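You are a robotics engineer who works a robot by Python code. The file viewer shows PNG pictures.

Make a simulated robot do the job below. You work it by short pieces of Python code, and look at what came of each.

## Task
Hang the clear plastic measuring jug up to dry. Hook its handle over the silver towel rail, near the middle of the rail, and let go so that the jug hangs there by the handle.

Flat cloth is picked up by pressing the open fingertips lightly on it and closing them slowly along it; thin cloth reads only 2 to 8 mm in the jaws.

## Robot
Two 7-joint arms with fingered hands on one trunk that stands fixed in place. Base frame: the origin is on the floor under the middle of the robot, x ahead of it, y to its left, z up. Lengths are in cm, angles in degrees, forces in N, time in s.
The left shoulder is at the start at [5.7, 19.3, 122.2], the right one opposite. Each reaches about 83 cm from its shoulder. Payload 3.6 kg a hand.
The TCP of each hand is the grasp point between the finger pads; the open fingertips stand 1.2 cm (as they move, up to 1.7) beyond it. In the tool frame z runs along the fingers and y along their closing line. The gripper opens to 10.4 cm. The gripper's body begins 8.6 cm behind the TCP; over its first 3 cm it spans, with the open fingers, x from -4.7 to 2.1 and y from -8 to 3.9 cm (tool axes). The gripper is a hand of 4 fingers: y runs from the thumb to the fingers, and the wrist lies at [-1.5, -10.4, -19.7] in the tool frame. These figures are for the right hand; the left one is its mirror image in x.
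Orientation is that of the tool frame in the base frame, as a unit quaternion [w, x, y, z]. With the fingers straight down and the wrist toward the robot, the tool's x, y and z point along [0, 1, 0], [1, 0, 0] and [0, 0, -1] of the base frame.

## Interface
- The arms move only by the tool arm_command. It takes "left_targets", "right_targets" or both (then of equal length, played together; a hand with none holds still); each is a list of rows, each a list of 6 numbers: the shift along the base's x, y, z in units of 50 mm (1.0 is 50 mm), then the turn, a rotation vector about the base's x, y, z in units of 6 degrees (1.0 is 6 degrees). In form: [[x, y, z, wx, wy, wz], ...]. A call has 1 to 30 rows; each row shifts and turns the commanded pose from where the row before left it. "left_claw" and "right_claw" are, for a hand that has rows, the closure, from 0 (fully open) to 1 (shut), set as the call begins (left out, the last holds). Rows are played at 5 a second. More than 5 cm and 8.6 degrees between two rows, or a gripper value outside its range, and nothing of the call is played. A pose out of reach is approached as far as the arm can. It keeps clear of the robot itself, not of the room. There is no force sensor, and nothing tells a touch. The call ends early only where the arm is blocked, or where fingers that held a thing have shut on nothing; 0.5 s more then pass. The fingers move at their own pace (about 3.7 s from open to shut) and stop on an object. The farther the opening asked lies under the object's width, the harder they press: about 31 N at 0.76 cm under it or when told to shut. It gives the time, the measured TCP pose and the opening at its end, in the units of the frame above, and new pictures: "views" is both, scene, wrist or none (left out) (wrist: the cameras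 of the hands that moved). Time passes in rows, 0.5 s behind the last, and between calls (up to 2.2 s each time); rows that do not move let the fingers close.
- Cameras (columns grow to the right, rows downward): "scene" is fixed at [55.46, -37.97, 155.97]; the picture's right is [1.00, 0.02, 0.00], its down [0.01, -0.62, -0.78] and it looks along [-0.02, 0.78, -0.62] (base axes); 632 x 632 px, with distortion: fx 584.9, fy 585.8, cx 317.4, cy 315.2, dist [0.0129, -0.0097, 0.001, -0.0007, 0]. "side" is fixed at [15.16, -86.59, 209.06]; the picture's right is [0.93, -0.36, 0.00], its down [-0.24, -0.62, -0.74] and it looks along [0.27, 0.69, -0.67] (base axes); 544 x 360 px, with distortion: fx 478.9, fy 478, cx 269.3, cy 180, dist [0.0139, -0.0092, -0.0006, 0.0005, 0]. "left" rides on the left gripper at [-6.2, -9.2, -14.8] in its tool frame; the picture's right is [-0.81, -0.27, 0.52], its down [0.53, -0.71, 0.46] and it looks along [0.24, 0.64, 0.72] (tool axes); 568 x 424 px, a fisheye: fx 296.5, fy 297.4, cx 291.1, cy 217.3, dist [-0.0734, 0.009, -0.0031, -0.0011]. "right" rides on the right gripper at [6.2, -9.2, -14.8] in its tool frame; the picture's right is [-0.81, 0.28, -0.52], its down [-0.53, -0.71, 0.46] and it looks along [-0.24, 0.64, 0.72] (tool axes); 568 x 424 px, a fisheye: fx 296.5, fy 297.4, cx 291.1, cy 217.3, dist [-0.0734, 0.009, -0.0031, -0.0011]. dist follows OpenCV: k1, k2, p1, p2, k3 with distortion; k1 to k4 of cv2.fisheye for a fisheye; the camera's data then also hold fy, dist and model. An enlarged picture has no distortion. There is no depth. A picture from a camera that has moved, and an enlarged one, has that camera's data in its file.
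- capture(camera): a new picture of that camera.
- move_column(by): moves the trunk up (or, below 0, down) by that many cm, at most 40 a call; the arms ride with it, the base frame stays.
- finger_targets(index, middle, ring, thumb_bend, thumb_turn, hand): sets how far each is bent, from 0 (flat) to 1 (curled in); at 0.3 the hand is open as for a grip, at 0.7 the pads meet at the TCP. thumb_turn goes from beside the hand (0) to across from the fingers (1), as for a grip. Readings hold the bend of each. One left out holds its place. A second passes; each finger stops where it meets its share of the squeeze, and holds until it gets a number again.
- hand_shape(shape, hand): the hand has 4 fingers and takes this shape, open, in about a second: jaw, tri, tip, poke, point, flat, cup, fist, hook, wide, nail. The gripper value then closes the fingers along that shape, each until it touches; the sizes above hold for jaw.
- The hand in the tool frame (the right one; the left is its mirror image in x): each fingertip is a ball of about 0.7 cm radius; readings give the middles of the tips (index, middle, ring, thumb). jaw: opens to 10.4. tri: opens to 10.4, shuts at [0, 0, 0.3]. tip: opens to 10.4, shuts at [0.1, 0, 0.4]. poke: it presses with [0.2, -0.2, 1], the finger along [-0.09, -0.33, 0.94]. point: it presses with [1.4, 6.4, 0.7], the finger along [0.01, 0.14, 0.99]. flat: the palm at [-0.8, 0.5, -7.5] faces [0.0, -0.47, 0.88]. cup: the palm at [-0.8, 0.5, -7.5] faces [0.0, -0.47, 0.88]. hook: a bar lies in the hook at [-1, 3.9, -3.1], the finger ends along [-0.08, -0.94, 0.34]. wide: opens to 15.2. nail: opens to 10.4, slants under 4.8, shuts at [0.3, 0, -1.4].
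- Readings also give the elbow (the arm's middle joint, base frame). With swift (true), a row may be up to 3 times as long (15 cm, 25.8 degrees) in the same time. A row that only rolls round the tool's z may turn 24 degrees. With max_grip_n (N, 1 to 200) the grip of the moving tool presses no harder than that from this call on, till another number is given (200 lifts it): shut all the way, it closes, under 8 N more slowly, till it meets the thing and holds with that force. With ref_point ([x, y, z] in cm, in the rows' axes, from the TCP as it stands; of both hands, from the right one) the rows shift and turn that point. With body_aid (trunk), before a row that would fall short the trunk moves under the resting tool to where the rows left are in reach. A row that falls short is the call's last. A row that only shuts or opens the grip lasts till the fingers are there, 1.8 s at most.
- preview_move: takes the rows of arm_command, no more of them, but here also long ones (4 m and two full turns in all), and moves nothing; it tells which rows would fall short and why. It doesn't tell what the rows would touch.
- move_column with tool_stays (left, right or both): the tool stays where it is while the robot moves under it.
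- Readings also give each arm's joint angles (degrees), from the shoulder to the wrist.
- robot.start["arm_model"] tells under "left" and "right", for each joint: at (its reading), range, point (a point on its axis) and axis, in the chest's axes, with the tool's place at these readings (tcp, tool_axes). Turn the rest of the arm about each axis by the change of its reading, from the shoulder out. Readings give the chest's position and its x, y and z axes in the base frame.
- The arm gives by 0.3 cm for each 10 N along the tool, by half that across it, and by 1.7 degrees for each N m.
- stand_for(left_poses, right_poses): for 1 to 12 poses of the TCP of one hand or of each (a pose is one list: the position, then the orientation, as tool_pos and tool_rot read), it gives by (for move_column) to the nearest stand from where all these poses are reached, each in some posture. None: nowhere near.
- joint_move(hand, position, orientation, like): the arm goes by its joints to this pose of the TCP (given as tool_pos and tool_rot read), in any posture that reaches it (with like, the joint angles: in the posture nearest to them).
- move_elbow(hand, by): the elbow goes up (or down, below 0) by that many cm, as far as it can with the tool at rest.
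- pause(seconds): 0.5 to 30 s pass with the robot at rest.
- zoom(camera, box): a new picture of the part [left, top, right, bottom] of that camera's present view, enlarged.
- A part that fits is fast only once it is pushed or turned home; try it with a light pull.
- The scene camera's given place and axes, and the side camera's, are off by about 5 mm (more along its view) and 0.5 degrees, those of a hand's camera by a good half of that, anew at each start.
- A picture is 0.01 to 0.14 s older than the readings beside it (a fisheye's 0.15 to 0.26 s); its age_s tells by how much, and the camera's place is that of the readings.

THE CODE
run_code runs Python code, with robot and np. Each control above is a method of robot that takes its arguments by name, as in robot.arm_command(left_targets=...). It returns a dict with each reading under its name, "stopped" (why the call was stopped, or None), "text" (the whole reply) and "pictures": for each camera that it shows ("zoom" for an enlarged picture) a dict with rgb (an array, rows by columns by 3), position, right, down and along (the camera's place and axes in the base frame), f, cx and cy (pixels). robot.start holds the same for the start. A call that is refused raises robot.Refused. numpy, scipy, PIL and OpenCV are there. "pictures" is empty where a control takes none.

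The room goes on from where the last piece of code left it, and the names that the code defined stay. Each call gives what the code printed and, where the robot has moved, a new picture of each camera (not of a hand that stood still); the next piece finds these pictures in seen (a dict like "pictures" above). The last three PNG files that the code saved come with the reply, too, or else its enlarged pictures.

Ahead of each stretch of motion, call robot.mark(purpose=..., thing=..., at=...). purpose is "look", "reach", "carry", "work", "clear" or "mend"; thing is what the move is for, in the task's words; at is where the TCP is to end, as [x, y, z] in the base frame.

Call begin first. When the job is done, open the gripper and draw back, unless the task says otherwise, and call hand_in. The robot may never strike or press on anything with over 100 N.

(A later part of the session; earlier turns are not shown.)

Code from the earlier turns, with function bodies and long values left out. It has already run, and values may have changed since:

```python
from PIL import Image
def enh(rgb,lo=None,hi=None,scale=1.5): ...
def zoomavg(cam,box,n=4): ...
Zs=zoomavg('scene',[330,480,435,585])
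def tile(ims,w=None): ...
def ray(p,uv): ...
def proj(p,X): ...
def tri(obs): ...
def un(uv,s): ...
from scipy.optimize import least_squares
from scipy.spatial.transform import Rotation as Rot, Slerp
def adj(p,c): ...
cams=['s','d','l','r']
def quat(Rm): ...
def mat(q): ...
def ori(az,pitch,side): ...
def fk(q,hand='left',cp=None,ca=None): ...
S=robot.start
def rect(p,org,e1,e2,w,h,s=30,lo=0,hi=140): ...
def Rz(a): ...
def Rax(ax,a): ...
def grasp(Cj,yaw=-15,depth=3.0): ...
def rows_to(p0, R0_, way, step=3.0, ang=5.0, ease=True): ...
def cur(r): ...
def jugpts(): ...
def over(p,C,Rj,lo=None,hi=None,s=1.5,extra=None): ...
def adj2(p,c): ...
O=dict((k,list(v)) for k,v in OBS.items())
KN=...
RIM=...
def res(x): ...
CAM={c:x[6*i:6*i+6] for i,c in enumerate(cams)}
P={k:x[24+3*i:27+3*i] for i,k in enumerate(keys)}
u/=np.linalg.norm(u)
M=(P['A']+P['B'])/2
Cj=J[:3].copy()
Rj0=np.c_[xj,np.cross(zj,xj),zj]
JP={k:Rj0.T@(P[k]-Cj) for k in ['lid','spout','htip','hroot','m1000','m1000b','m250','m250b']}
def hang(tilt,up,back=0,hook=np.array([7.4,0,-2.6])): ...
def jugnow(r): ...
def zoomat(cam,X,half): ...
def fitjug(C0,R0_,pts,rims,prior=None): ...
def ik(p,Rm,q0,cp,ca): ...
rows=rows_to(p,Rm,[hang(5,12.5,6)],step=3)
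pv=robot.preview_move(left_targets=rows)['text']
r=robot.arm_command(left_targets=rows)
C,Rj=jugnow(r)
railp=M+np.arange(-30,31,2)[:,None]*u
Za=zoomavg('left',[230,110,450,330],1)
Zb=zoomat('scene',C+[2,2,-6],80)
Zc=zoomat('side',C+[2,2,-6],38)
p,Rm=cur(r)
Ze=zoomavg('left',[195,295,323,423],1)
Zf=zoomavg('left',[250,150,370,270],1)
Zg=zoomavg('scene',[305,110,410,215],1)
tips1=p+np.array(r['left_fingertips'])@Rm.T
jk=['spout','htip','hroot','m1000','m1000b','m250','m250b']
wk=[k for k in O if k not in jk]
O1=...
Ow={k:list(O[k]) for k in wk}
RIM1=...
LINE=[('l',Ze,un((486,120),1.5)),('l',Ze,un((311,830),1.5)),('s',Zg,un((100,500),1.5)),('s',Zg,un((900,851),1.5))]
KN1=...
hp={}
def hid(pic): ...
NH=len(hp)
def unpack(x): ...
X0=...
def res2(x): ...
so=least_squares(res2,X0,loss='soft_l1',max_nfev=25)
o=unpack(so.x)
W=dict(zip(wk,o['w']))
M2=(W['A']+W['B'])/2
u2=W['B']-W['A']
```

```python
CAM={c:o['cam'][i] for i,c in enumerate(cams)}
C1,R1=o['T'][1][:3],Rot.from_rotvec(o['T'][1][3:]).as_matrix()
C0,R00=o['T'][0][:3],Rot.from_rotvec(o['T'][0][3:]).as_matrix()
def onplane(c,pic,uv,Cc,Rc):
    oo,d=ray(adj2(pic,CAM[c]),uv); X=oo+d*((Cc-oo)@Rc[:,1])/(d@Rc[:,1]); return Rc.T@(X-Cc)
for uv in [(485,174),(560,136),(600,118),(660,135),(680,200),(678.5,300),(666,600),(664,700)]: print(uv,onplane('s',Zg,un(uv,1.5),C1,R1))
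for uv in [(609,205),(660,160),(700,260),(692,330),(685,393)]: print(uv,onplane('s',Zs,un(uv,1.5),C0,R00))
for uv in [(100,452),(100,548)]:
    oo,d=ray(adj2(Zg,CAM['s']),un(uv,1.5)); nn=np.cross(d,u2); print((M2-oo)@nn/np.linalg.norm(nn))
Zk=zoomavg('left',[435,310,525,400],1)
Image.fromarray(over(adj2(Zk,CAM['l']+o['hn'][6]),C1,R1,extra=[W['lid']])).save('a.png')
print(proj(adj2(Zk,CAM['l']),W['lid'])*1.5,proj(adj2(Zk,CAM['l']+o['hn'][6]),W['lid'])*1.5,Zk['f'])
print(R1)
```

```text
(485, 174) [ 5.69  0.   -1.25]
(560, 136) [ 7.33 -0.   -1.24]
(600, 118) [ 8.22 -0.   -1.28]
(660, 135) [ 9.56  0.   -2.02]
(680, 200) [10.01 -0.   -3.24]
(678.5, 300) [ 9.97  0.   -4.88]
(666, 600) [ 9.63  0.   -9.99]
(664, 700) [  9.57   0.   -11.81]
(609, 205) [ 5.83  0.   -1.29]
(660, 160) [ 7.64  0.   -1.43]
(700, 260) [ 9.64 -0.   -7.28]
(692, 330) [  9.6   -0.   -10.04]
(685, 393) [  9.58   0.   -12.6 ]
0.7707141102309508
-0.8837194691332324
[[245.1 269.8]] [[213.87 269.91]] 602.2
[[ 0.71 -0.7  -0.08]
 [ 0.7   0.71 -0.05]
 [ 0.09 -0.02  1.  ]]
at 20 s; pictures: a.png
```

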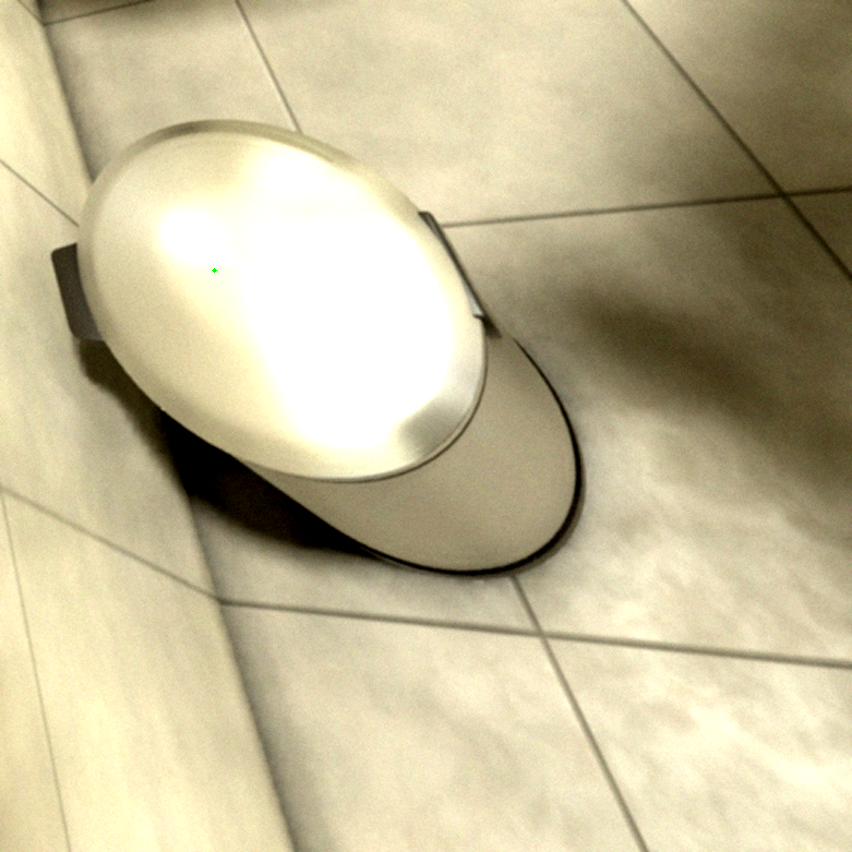

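```python
Zk=zoomavg('left',[450,325,505,380],1)
Image.fromarray(over(adj2(Zk,CAM['l']),C1,R1,0,255,extra=[W['lid']])).save('a.png')
Zm=zoomavg('left',[225,370,275,423],1)
Image.fromarray(over(adj2(Zm,CAM['l']),C1,R1,0,255,extra=railp)).save('b.png')
cl=robot.capture(camera='left')['pictures']['left']
Image.fromarray(np.vstack([over(adj2(pc,CAM[c]),C1+500,R1,0,180,s=2,extra=M2+np.arange(-30,31,3)[:,None]*u2/np.linalg.norm(u2))[:420] for c,pc in [('l',S['pictures']['left']),('r',S['pictures']['right'])]])).save('c.png')
```

```text
at 20 s; pictures: a.png, b.png, c.png
```

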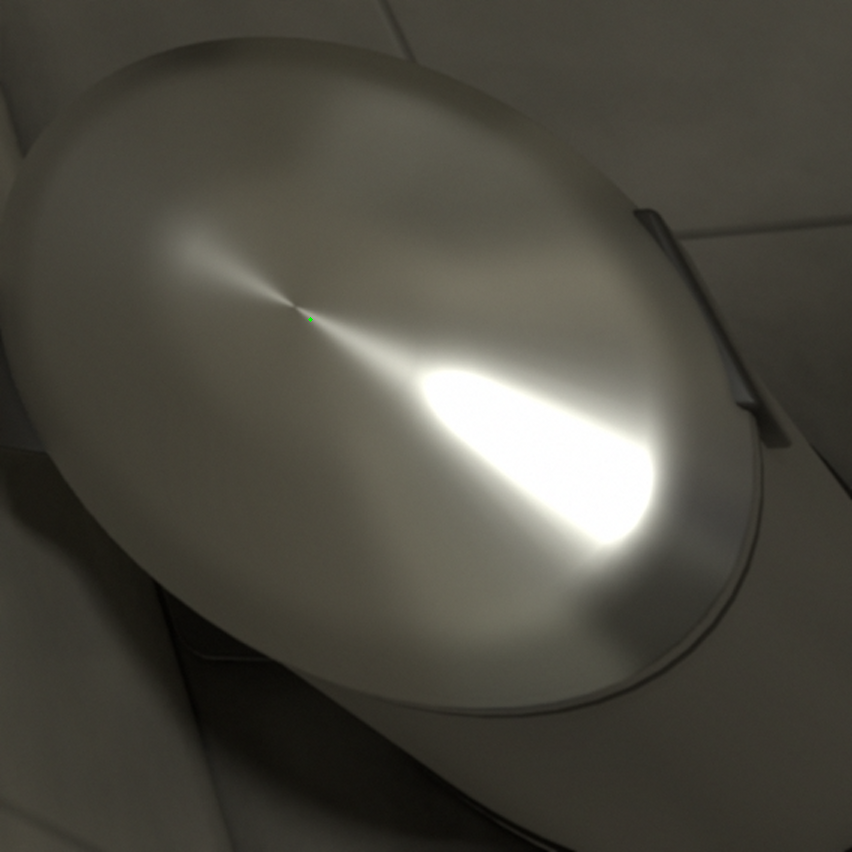

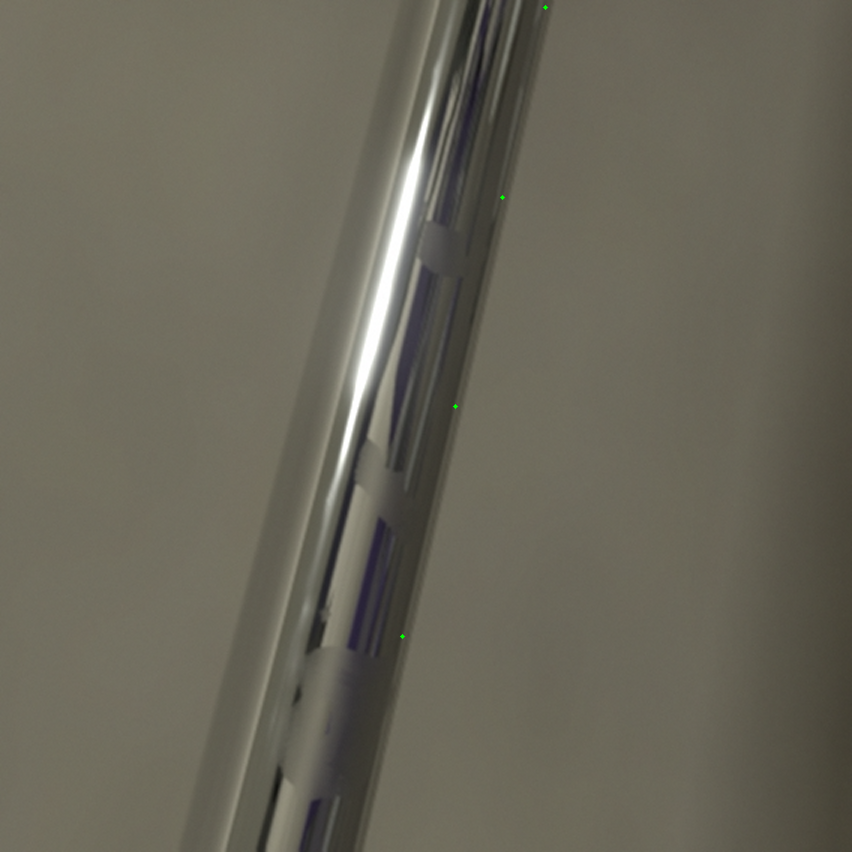

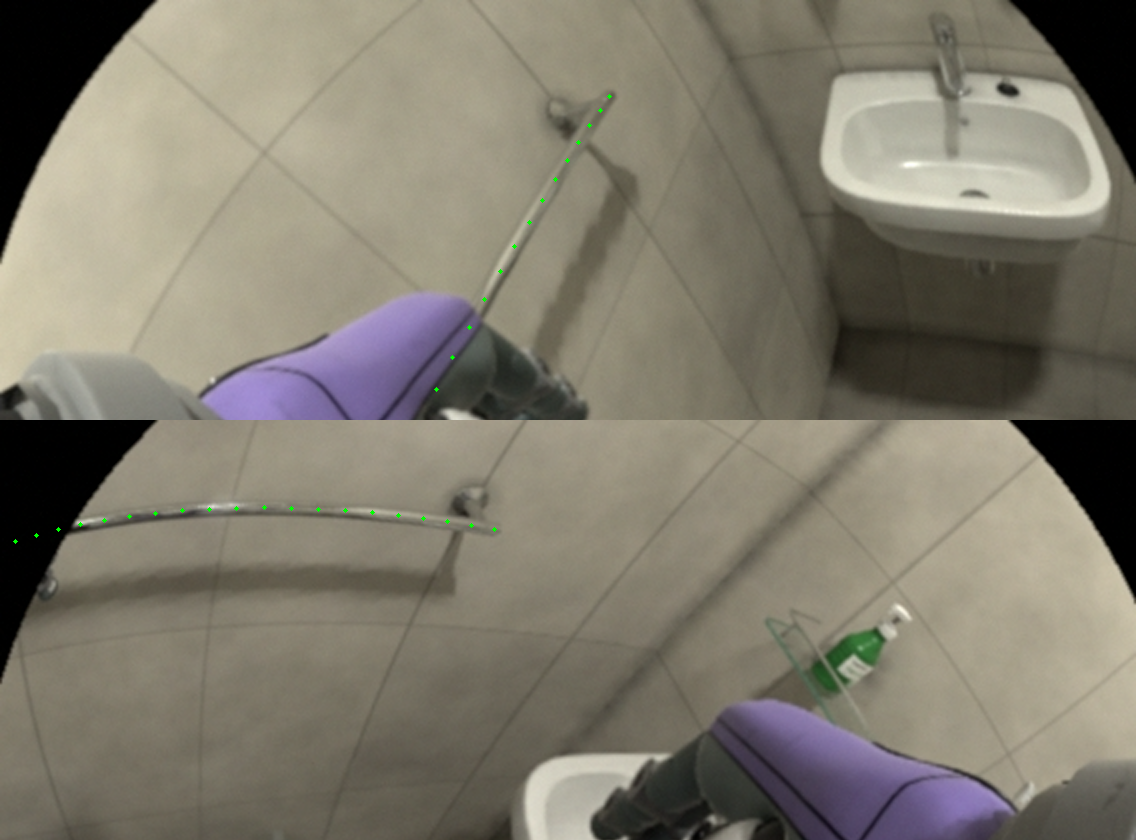

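```python
Ow['lid'].append(('l',Zk,un((295,306),1.5)))
LINE+=[('l',Zm,un((475,10),1.5)),('l',Zm,un((272,840),1.5))]
def report(x):
    o=unpack(x);W=dict(zip(wk,o['w']));M2=(W['A']+W['B'])/2;u2=W['B']-W['A'];u2/=np.linalg.norm(u2)
    C1,R1=o['T'][1][:3],Rot.from_rotvec(o['T'][1][3:]).as_matrix()
    print('M',M2,'C',C1,'rail in jug',R1.T@(M2-C1),R1.T@u2*57.3,'hn',o['hn'][6],'caml',o['cam'][2],'r',o['r'],'htip',o['j'][1],'wall',(W['Bfl']-M2)@[-u2[1],u2[0],0])
sols=[]
for wgt in (1,.5,.15):
    def f(x):
        rr=res2(x); rr[24:24+NH*6]*=wgt; return rr
    s2=least_squares(f,so.x,max_nfev=10);print(wgt,s2.cost);report(s2.x);sols.append(s2.x)
```

```text
1 106.09546498048138
M [ 66.1   45.44 112.12] C [ 55.52  34.69 126.71] rail in jug [ 13.62   0.5  -15.95] [  0.58 -57.29  -0.62] hn [ 0.06  0.1   0.13 -0.44  0.13 -0.27] caml [-0.47 -0.01 -0.25 -0.23 -0.06 -0.32] r [5.88] htip [  9.21  -0.17 -11.9 ] wall 6.67083922643448
0.5 90.51896092005987
M [ 66.09  45.48 112.05] C [ 55.53  34.75 126.64] rail in jug [ 13.6    0.5  -15.95] [  0.6  -57.29  -0.69] hn [ 0.03  0.07  0.32 -0.67  0.13 -0.48] caml [-0.44 -0.02 -0.1  -0.19 -0.03 -0.23] r [5.87] htip [  9.19  -0.19 -11.87] wall 6.657026023502135
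0.15 72.09936034659256
M [ 66.08  45.59 111.92] C [ 55.54  34.81 126.57] rail in jug [ 13.6    0.57 -16.01] [  0.64 -57.29  -0.87] hn [-0.22 -0.07  0.66 -1.14  0.15 -0.86] caml [-0.22  0.02  0.04 -0.03  0.01 -0.05] r [5.86] htip [  9.14  -0.19 -11.82] wall 6.647881014188789
at 20 s; pictures: none, as the robot has not moved
```

```python
o=unpack(sols[0]);CAM={c:o['cam'][i] for i,c in enumerate(cams)};W=dict(zip(wk,o['w']));JP.update(dict(zip(jk,o['j'])))
M=(W['A']+W['B'])/2;u=W['B']-W['A'];u[2]=0;u/=np.linalg.norm(u);n=np.array([-u[1],u[0],0]);azn=np.degrees(np.arctan2(n[1],n[0]))
railp=M+np.arange(-30,31,2)[:,None]*u
C1,R1=o['T'][1][:3],Rot.from_rotvec(o['T'][1][3:]).as_matrix()
p,Rm=cur(r); Tj_p,Tj_R=Rm.T@(C1-p),Rm.T@R1
def H(tilt,x,z): return hang(tilt,0,0,np.array([x,0,z]))
full=[H(6,7.2,-14.0),H(10,7.3,-9),H(20,7.6,-4.5),H(35,8.1,-3.0)]
print([w[0] for w in full])
print(robot.preview_move(left_targets=rows_to(p,Rm,full+[H(35,8.1,-13)],step=2,ang=5))['text'])
rows=rows_to(p,Rm,[H(5.5,9.0,-14.9),full[0]],step=1.3)
robot.mark(purpose='carry',thing='clear plastic measuring jug',at=[float(v) for v in full[-1][0]])
r=robot.arm_command(left_targets=rows); print(r['text'])
def look():
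    global Za,Zb,Zc,C,Rj
    C,Rj=jugnow(r); print('rail in jug',Rj.T@(M-C))
    Za=zoomavg('left',[200,140,420,360],1);Image.fromarray(over(adj2(Za,CAM['l']),C,Rj,20,160,extra=railp)).save('a.png')
    Zb=zoomat('scene',C+Rj@[2,0,-7],80);Image.fromarray(over(adj2(Zb,CAM['s']),C,Rj,35,115,extra=railp)).save('b.png')
    Zc=zoomat('side',C+Rj@[2,0,-7],38);Image.fromarray(over(adj2(Zc,CAM['d']),C,Rj,35,125,s=2.5,extra=railp)).save('c.png')
look()
```

```text
[array([ 54.81,  40.08, 121.83]), array([ 54.9 ,  40.16, 116.04]), array([ 55.43,  40.69, 109.62]), array([ 56.48,  41.73, 105.36])]
every row is in reach
left fingertips at the last pose, as now bent (base frame): [[52.9, 37.1, 113.0], [53.1, 38.5, 114.0], [53.4, 39.3, 115.3], [52.0, 38.1, 112.9]]
time: 21.8
left_tool_pos: [55.03, 40.12, 121.59]
left_tool_rot: [0.102, 0.838, 0.511, 0.164]
left_gripper_width: 0.0
left_shape: jaw
left_bend: [0.7, 0.71, 0.71, 0.68, 1.0]
left_fingertips: [[-0.55, 0.49, 0.4], [1.13, 0.22, 0.33], [2.64, 0.46, -0.22], [-0.06, -0.65, 0.13]]
left_joint angles: [33.7, 136.3, 11.5, 67.3, -20.5, 59.3, 138.3]
left_elbow: [13.65, 40.51, 124.43]
right_tool_pos: [38.74, 3.63, 102.42]
right_tool_rot: [-0.063, 0.703, 0.705, -0.065]
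right_gripper_width: 10.35
right_shape: jaw
right_bend: [0.3, 0.3, 0.3, 0.3, 0.97]
right_fingertips: [[0.6, 5.8, 0.28], [-1.06, 5.85, 0.35], [-2.85, 5.93, -0.01], [0.01, -5.92, 0.15]]
right_joint angles: [146.0, 13.3, -64.0, 113.1, -87.3, 115.3, -81.4]
right_elbow: [38.6, -24.01, 113.0]
left joints allow a turn about the tool's z of: [40.0, -20.0]
trunk travel left (down, up): [-24.5, 29.1]
chest position: [8.1, -0.01, 103.06]
chest axes: [[0.7989, -0.0001, -0.6015], [0.0, 1.0, -0.0001], [0.6015, 0.0001, 0.7989]]
rail in jug [  6.97   0.13 -13.82]
at 22 s; pictures: scene, left, side, a.png, b.png, c.png
```

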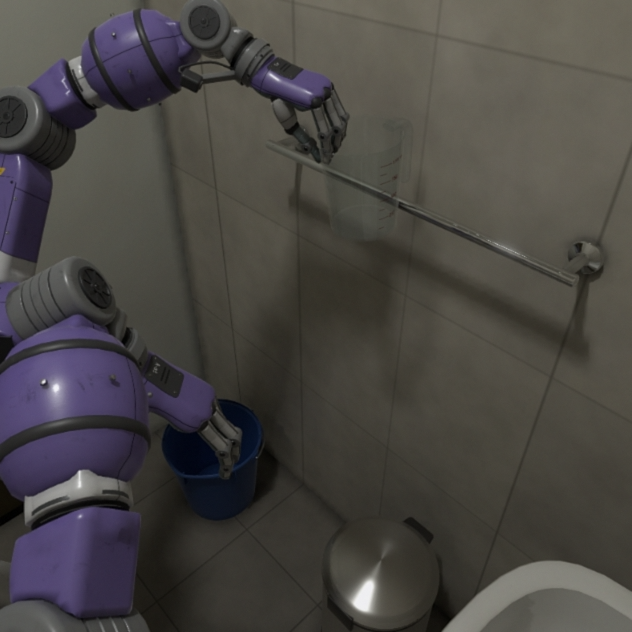

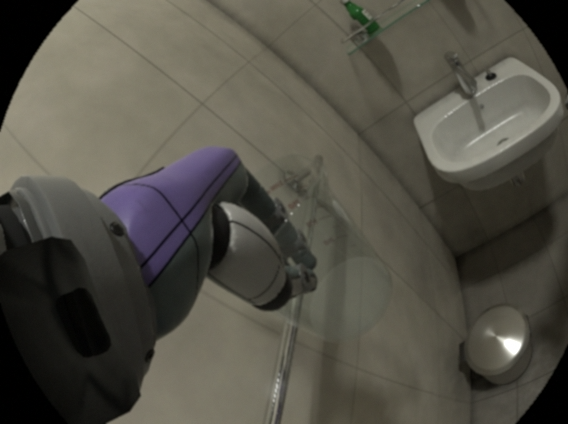

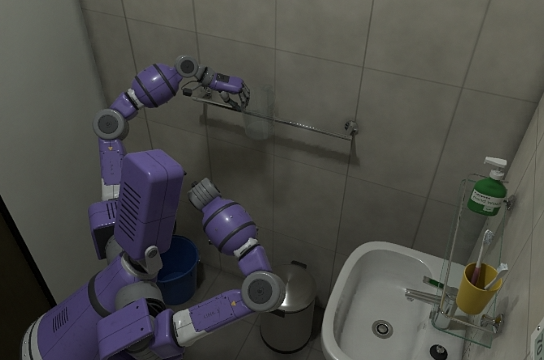

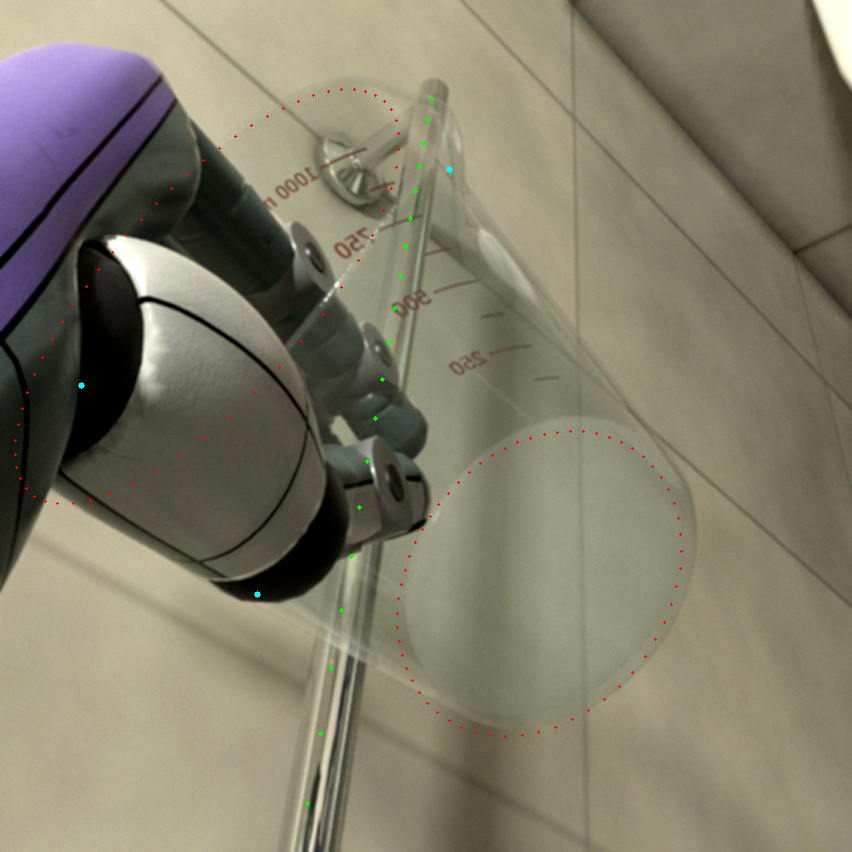

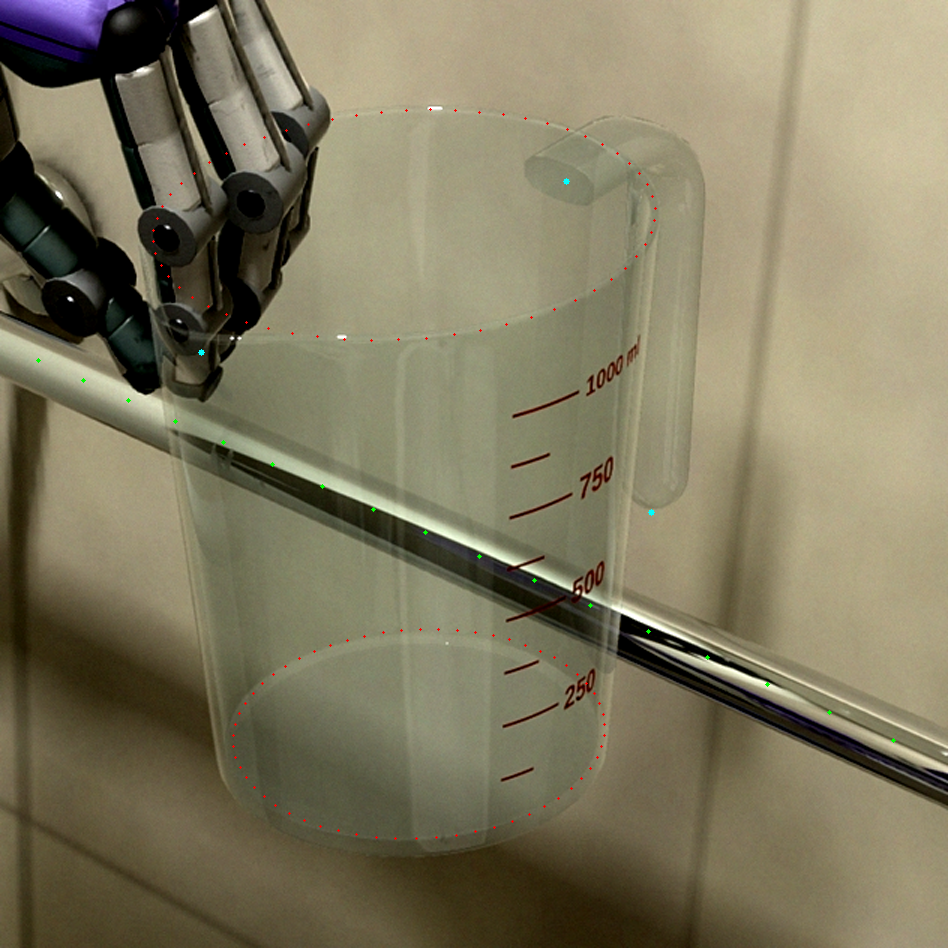

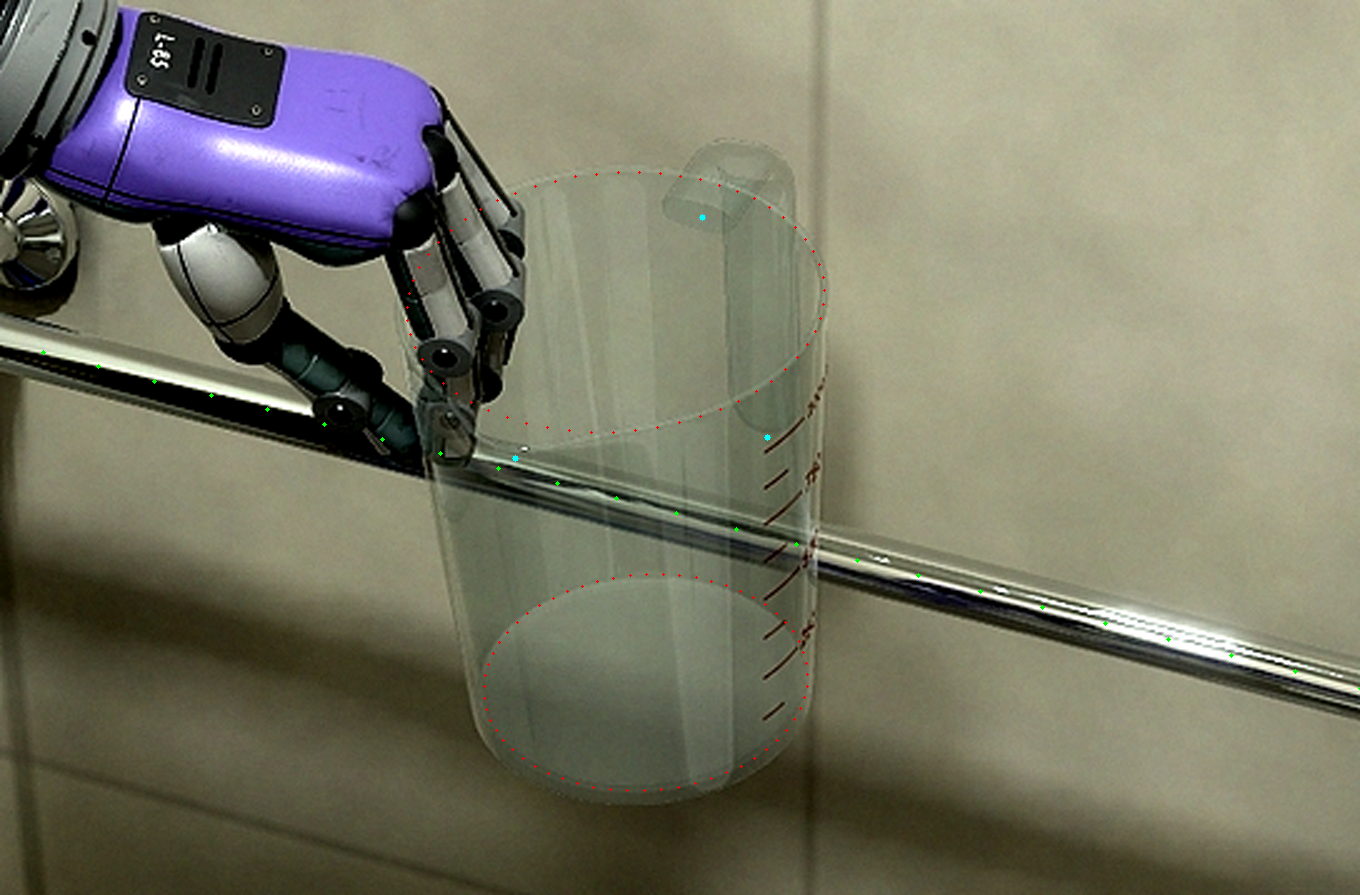

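```python
end=H(33,8.1,-2.95)
rows=rows_to(*full[0],[H(10,7.3,-9),H(20,7.6,-4.7),end],step=1.3,ang=3)
print(len(rows),robot.preview_move(left_targets=rows)['text'])
robot.mark(purpose='carry',thing='clear plastic measuring jug',at=[float(v) for v in end[0]])
r=robot.arm_command(left_targets=rows); print(r['text'])
look()
```

```text
16 every row is in reach
left fingertips at the last pose, as now bent (base frame): [[56.7, 41.0, 105.1], [57.0, 42.4, 106.0], [57.3, 43.3, 107.4], [55.9, 42.0, 105.0]]
time: 25.2
left_tool_pos: [56.36, 41.5, 105.51]
left_tool_rot: [0.047, 0.805, 0.452, 0.381]
left_gripper_width: 0.0
left_shape: jaw
left_bend: [0.7, 0.71, 0.71, 0.68, 1.0]
left_fingertips: [[-0.55, 0.49, 0.4], [0.9, 0.23, 0.32], [2.64, 0.46, -0.22], [-0.06, -0.65, 0.13]]
left_joint angles: [51.2, 127.0, -16.7, 110.8, -45.4, 7.0, 132.2]
left_elbow: [7.98, 44.6, 120.06]
right_tool_pos: [38.74, 3.62, 102.42]
right_tool_rot: [-0.063, 0.703, 0.705, -0.065]
right_gripper_width: 10.35
right_shape: jaw
right_bend: [0.3, 0.3, 0.3, 0.3, 0.97]
right_fingertips: [[0.6, 5.8, 0.28], [-1.06, 5.85, 0.35], [-2.85, 5.93, -0.01], [0.01, -5.92, 0.15]]
right_joint angles: [146.1, 13.3, -63.9, 113.1, -87.2, 115.3, -81.5]
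right_elbow: [38.6, -24.01, 113.0]
left joints allow a turn about the tool's z of: [360.0, -150.0]
trunk travel left (down, up): [-24.5, 29.1]
chest position: [8.06, -0.01, 103.0]
chest axes: [[0.7985, 0.0, -0.602], [0.0, 1.0, 0.0], [0.602, 0.0, 0.7985]]
rail in jug [ 8.22  0.08 -2.9 ]
at 25 s; pictures: scene, left, side, a.png, b.png, c.png
```

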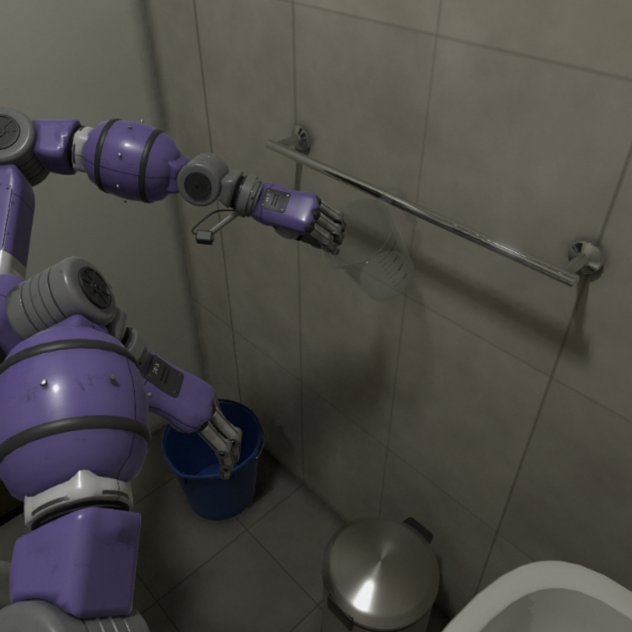

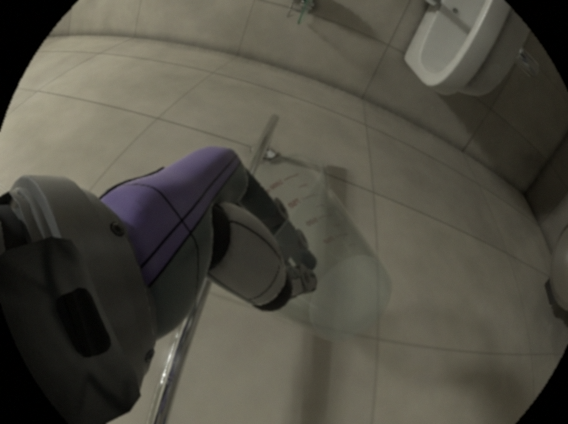

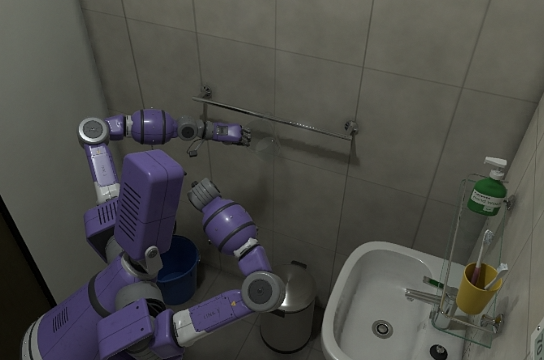

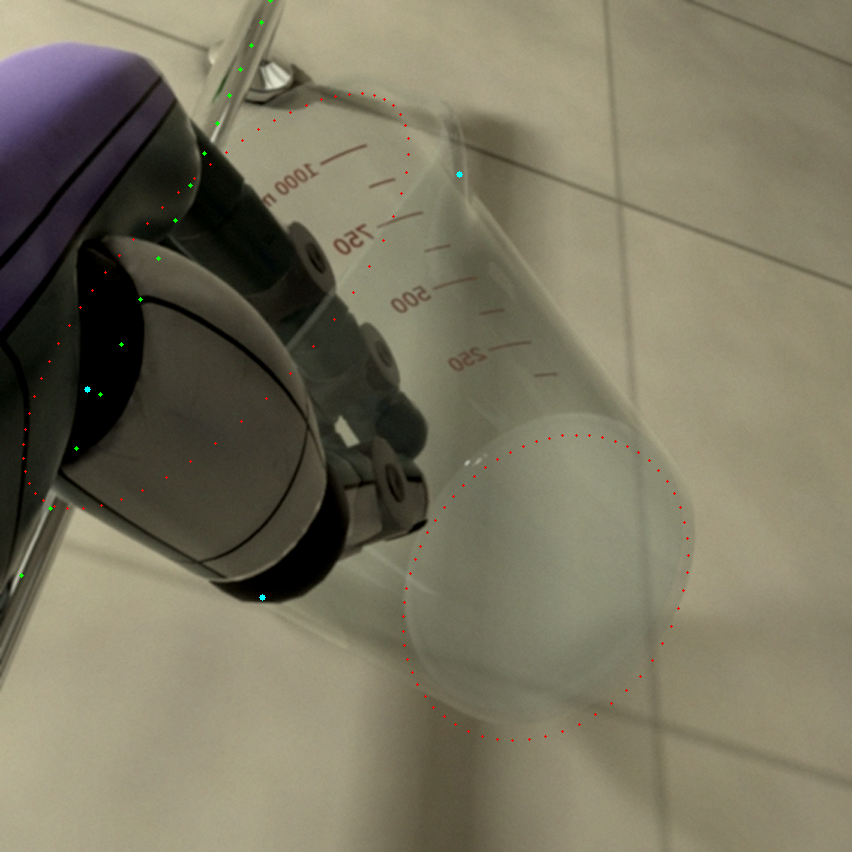

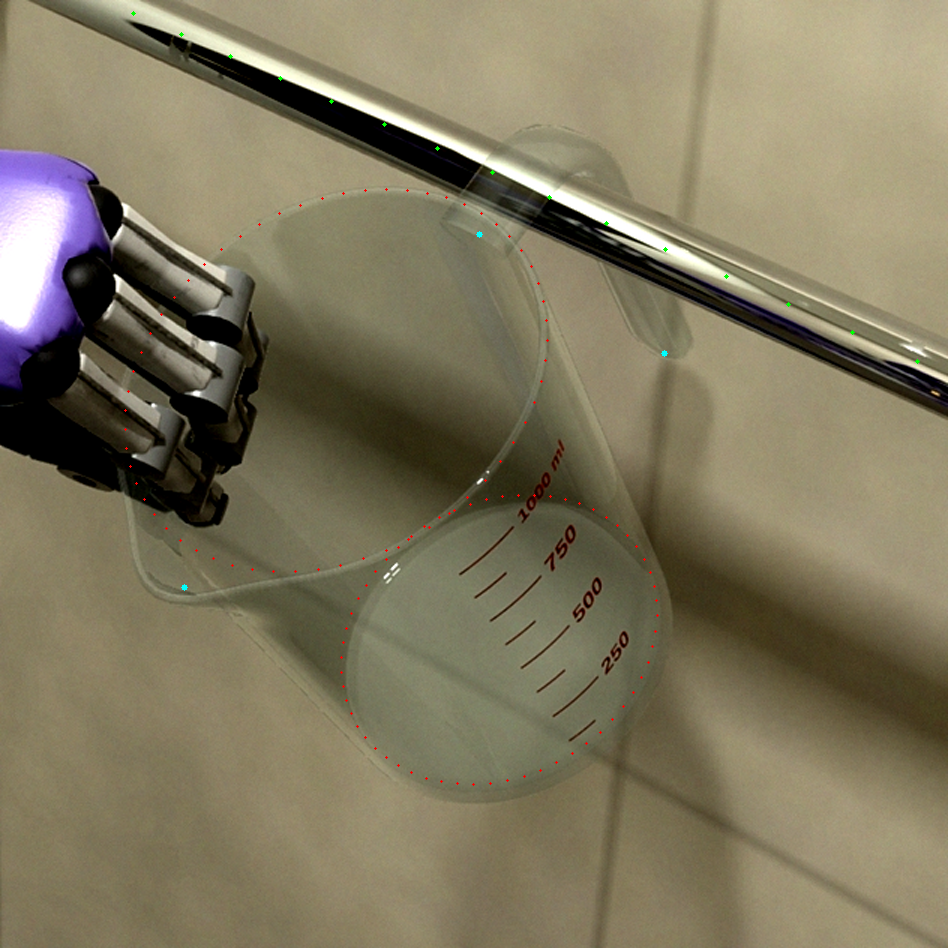

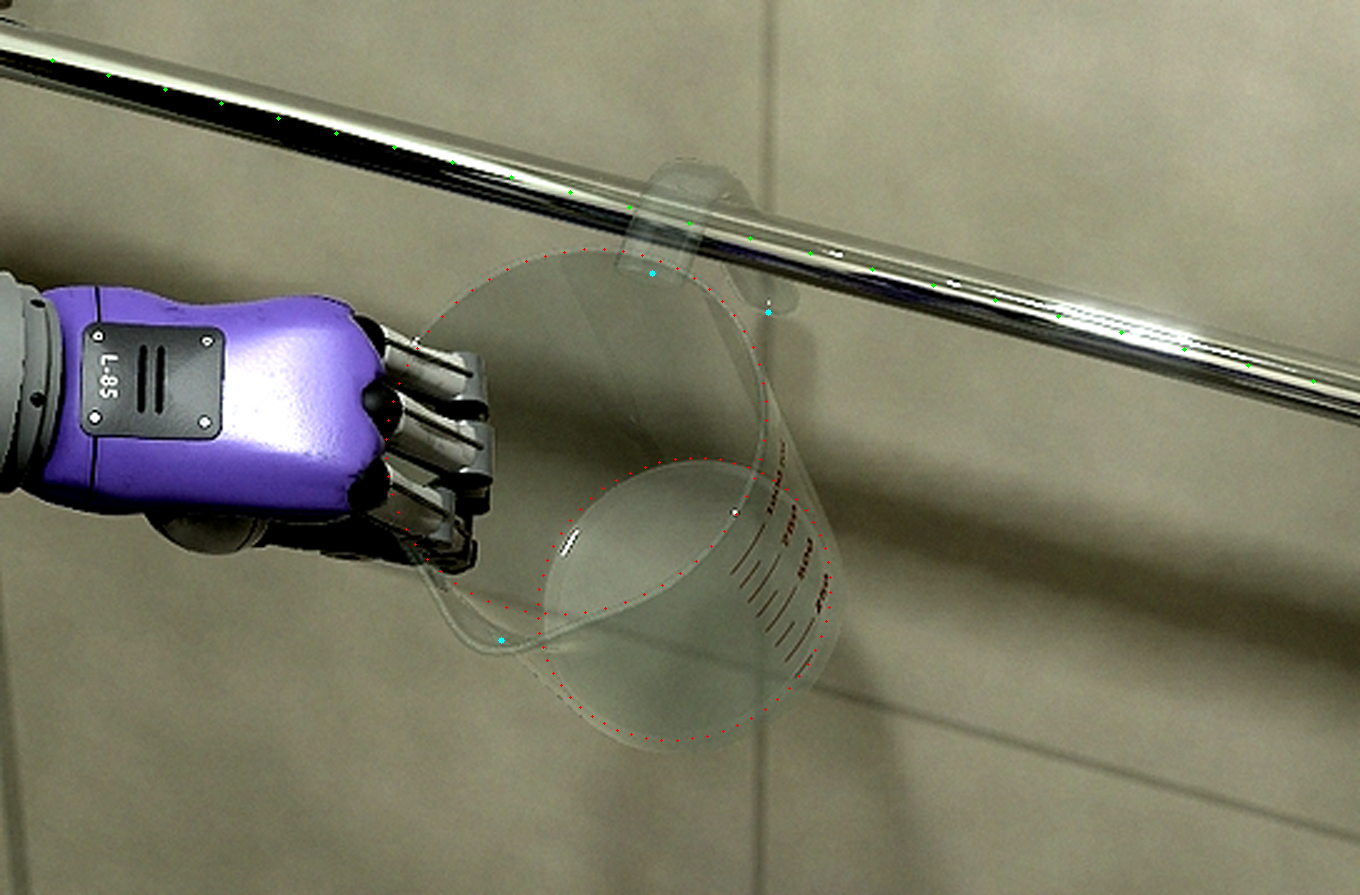

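```python
p,Rm=cur(r); dirn=Rj[:,2]*.65-Rm[:,2]*.35; dirn/=np.linalg.norm(dirn)
out1=p+dirn*7; out2=out1+np.array([-9,-4,6.])
robot.mark(purpose='clear',thing='clear plastic measuring jug',at=[float(v) for v in out2])
r=robot.arm_command(left_targets=[[0]*6],left_claw=0.5); print(r['text'])
look()
rows=rows_to(p,Rm,[(out1,Rm),(out2,Rm)],step=2.2)
print(out2,robot.preview_move(left_targets=rows)['text'])
```

```text
time: 27.0
left_tool_pos: [56.37, 41.51, 105.5]
left_tool_rot: [0.046, 0.806, 0.452, 0.38]
left_gripper_width: 5.07
left_shape: jaw
left_bend: [0.5, 0.5, 0.5, 0.51, 1.0]
left_fingertips: [[-0.61, 3.32, 0.45], [1.08, 3.29, 0.4], [2.78, 3.45, 0.02], [-0.01, -3.43, 0.25]]
left_joint angles: [51.2, 127.0, -16.7, 110.7, -45.4, 7.1, 132.2]
left_elbow: [7.98, 44.6, 120.06]
right_tool_pos: [38.73, 3.62, 102.42]
right_tool_rot: [-0.063, 0.703, 0.705, -0.065]
right_gripper_width: 10.35
right_shape: jaw
right_bend: [0.3, 0.3, 0.3, 0.3, 0.97]
right_fingertips: [[0.6, 5.8, 0.28], [-1.06, 5.85, 0.35], [-2.85, 5.93, -0.01], [0.01, -5.92, 0.15]]
right_joint angles: [146.1, 13.3, -63.9, 113.1, -87.2, 115.3, -81.5]
right_elbow: [38.6, -24.01, 113.0]
left joints allow a turn about the tool's z of: [360.0, -150.0]
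trunk travel left (down, up): [-24.5, 29.1]
chest position: [8.05, -0.01, 103.0]
chest axes: [[0.7985, 0.0, -0.602], [0.0, 1.0, 0.0], [0.602, 0.0, 0.7985]]
rail in jug [ 8.22  0.1  -2.86]
[ 43.93  35.07 117.11] every row is in reach
left fingertips at the last pose, as now bent (base frame): [[46.3, 32.9, 117.9], [46.8, 34.2, 118.8], [47.1, 35.3, 120.1], [41.7, 37.3, 115.5]]
at 27 s; pictures: scene, left, side, a.png, b.png, c.png
```

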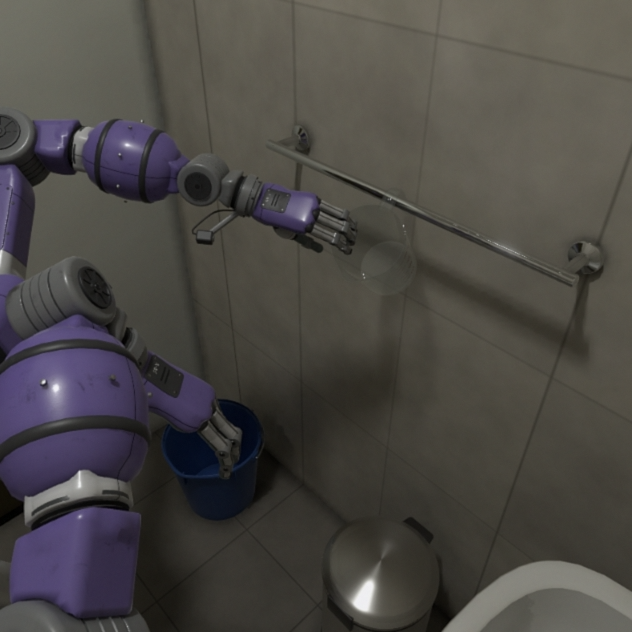

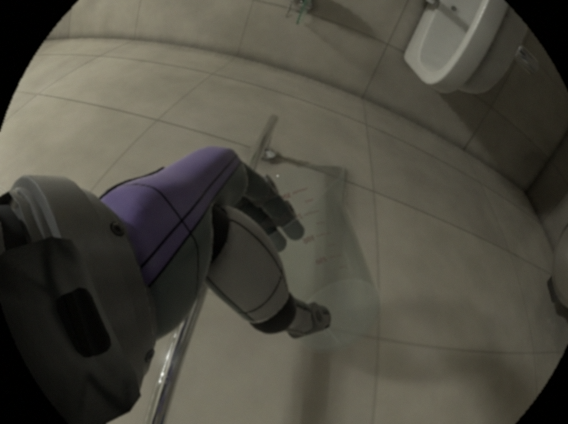

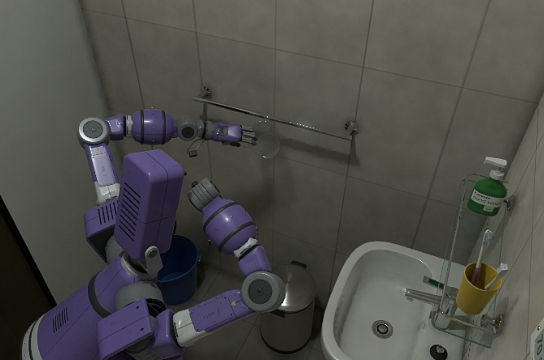

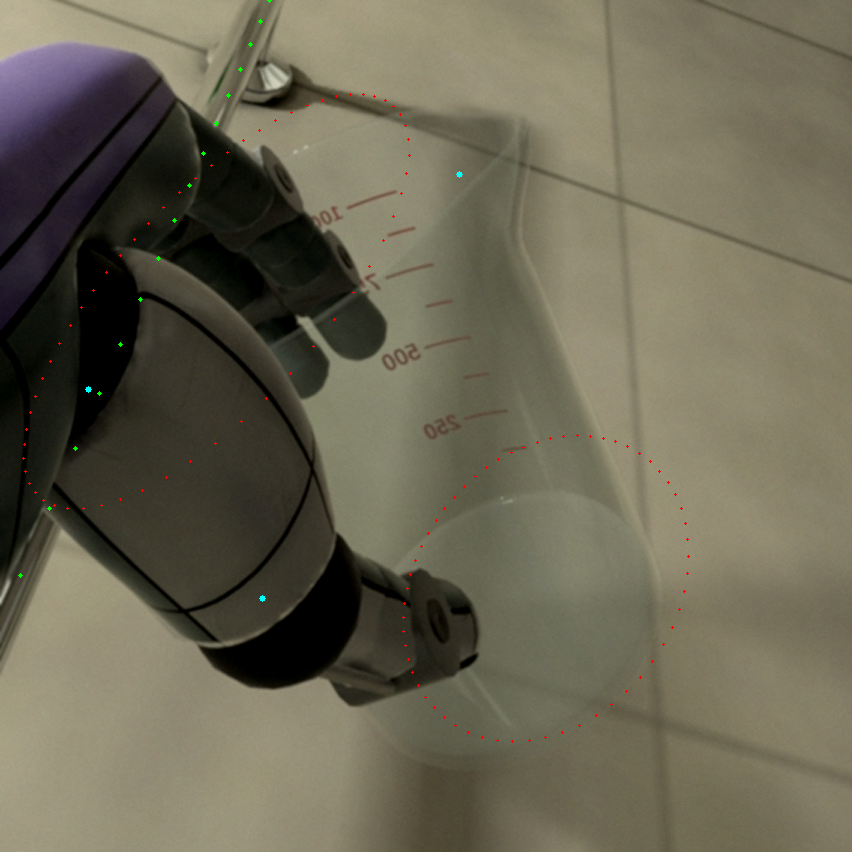

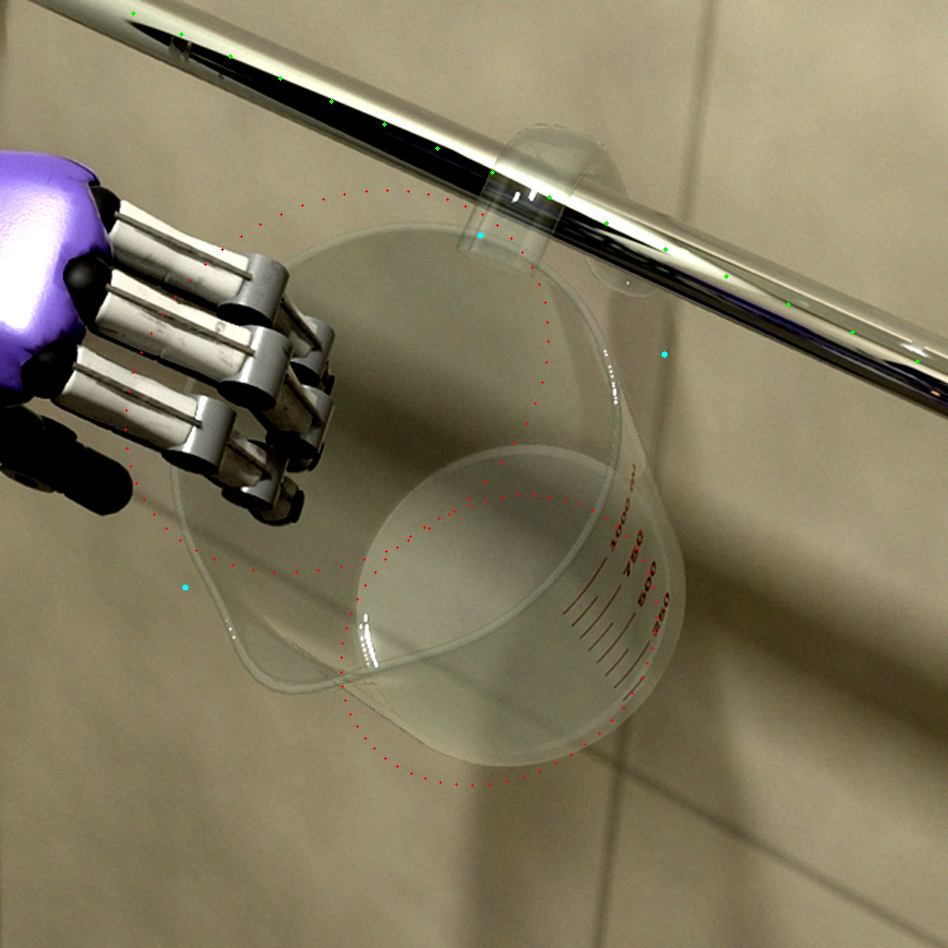

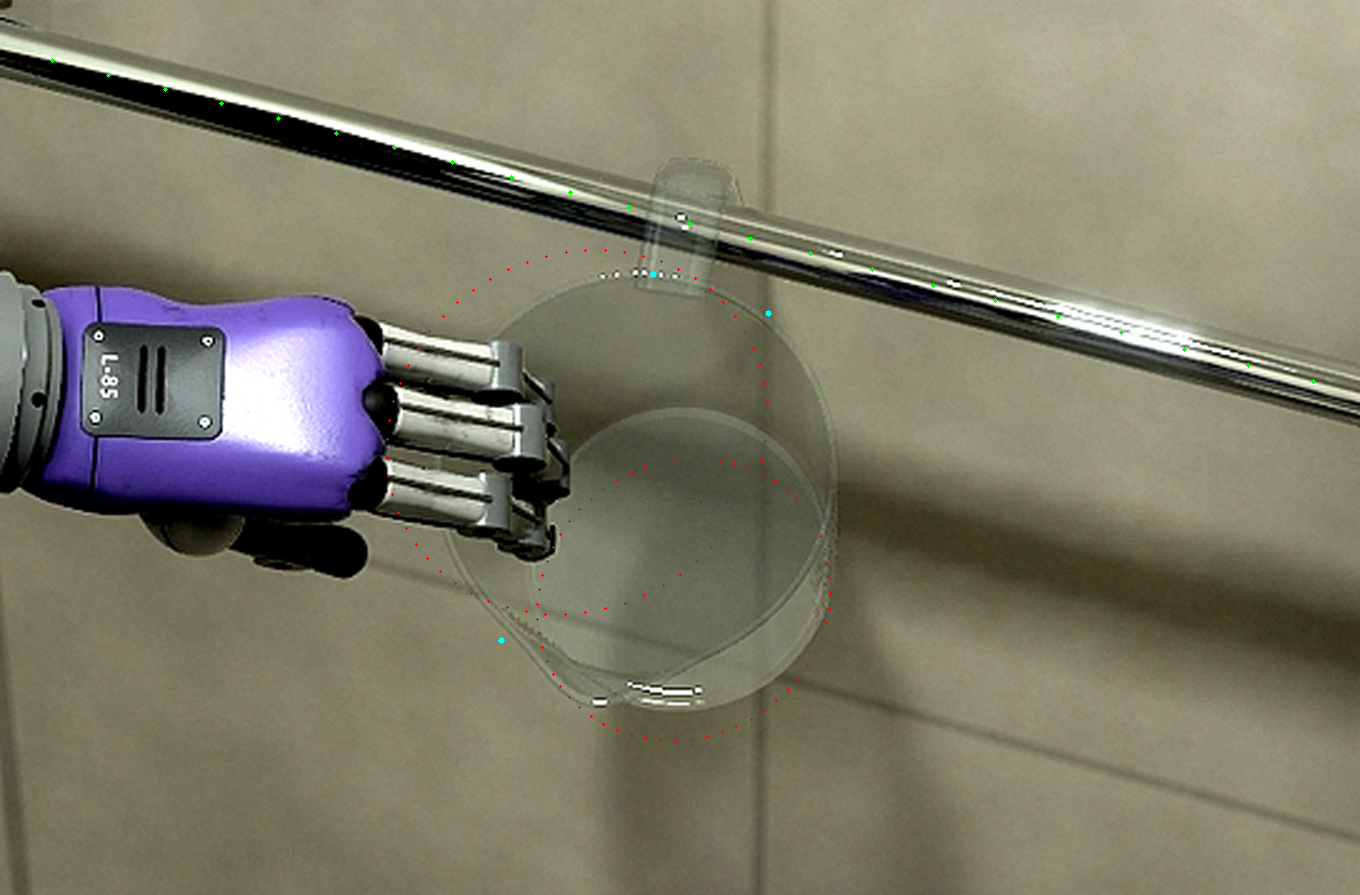

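```python
robot.mark(purpose='clear',thing='clear plastic measuring jug',at=[float(v) for v in out2])
Zb0=Zb
r=robot.arm_command(left_targets=rows,left_claw=0.0); print(r['text'])
Zb=zoomat('scene',C+Rj@[2,0,-7],80);Image.fromarray(over(adj2(Zb,CAM['s']),C+500,Rj,35,115,extra=[M])).save('b.png')
Za=zoomat('left',C+Rj@[2,0,-7],80);Image.fromarray(enh(Za['rgb'],30,150)).save('a.png')
```

```text
time: 29.7
left_tool_pos: [43.76, 35.08, 117.11]
left_tool_rot: [0.046, 0.805, 0.452, 0.381]
left_gripper_width: 9.64
left_shape: jaw
left_bend: [0.31, 0.3, 0.3, 0.34, 0.97]
left_fingertips: [[-0.67, 5.64, 0.25], [1.15, 5.91, 0.45], [2.73, 5.98, 0.08], [0.02, -5.89, 0.12]]
left_joint angles: [79.1, 140.7, -15.6, 121.6, -40.9, 26.3, 144.3]
left_elbow: [-4.17, 39.72, 121.35]
right_tool_pos: [38.74, 3.6, 102.45]
right_tool_rot: [-0.063, 0.703, 0.705, -0.065]
right_gripper_width: 10.35
right_shape: jaw
right_bend: [0.3, 0.3, 0.3, 0.3, 0.97]
right_fingertips: [[0.6, 5.8, 0.28], [-1.06, 5.85, 0.35], [-2.85, 5.93, -0.01], [0.01, -5.92, 0.15]]
right_joint angles: [146.1, 13.3, -63.9, 113.1, -87.2, 115.3, -81.5]
right_elbow: [38.69, -23.97, 112.85]
left joints allow a turn about the tool's z of: [340.0, -10.0]
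trunk travel left (down, up): [-24.5, 29.1]
chest position: [8.05, -0.02, 103.02]
chest axes: [[0.7986, 0.0001, -0.6018], [0.0, 1.0, 0.0001], [0.6018, -0.0001, 0.7986]]
at 31 s; pictures: scene, left, side, b.png, a.png
```

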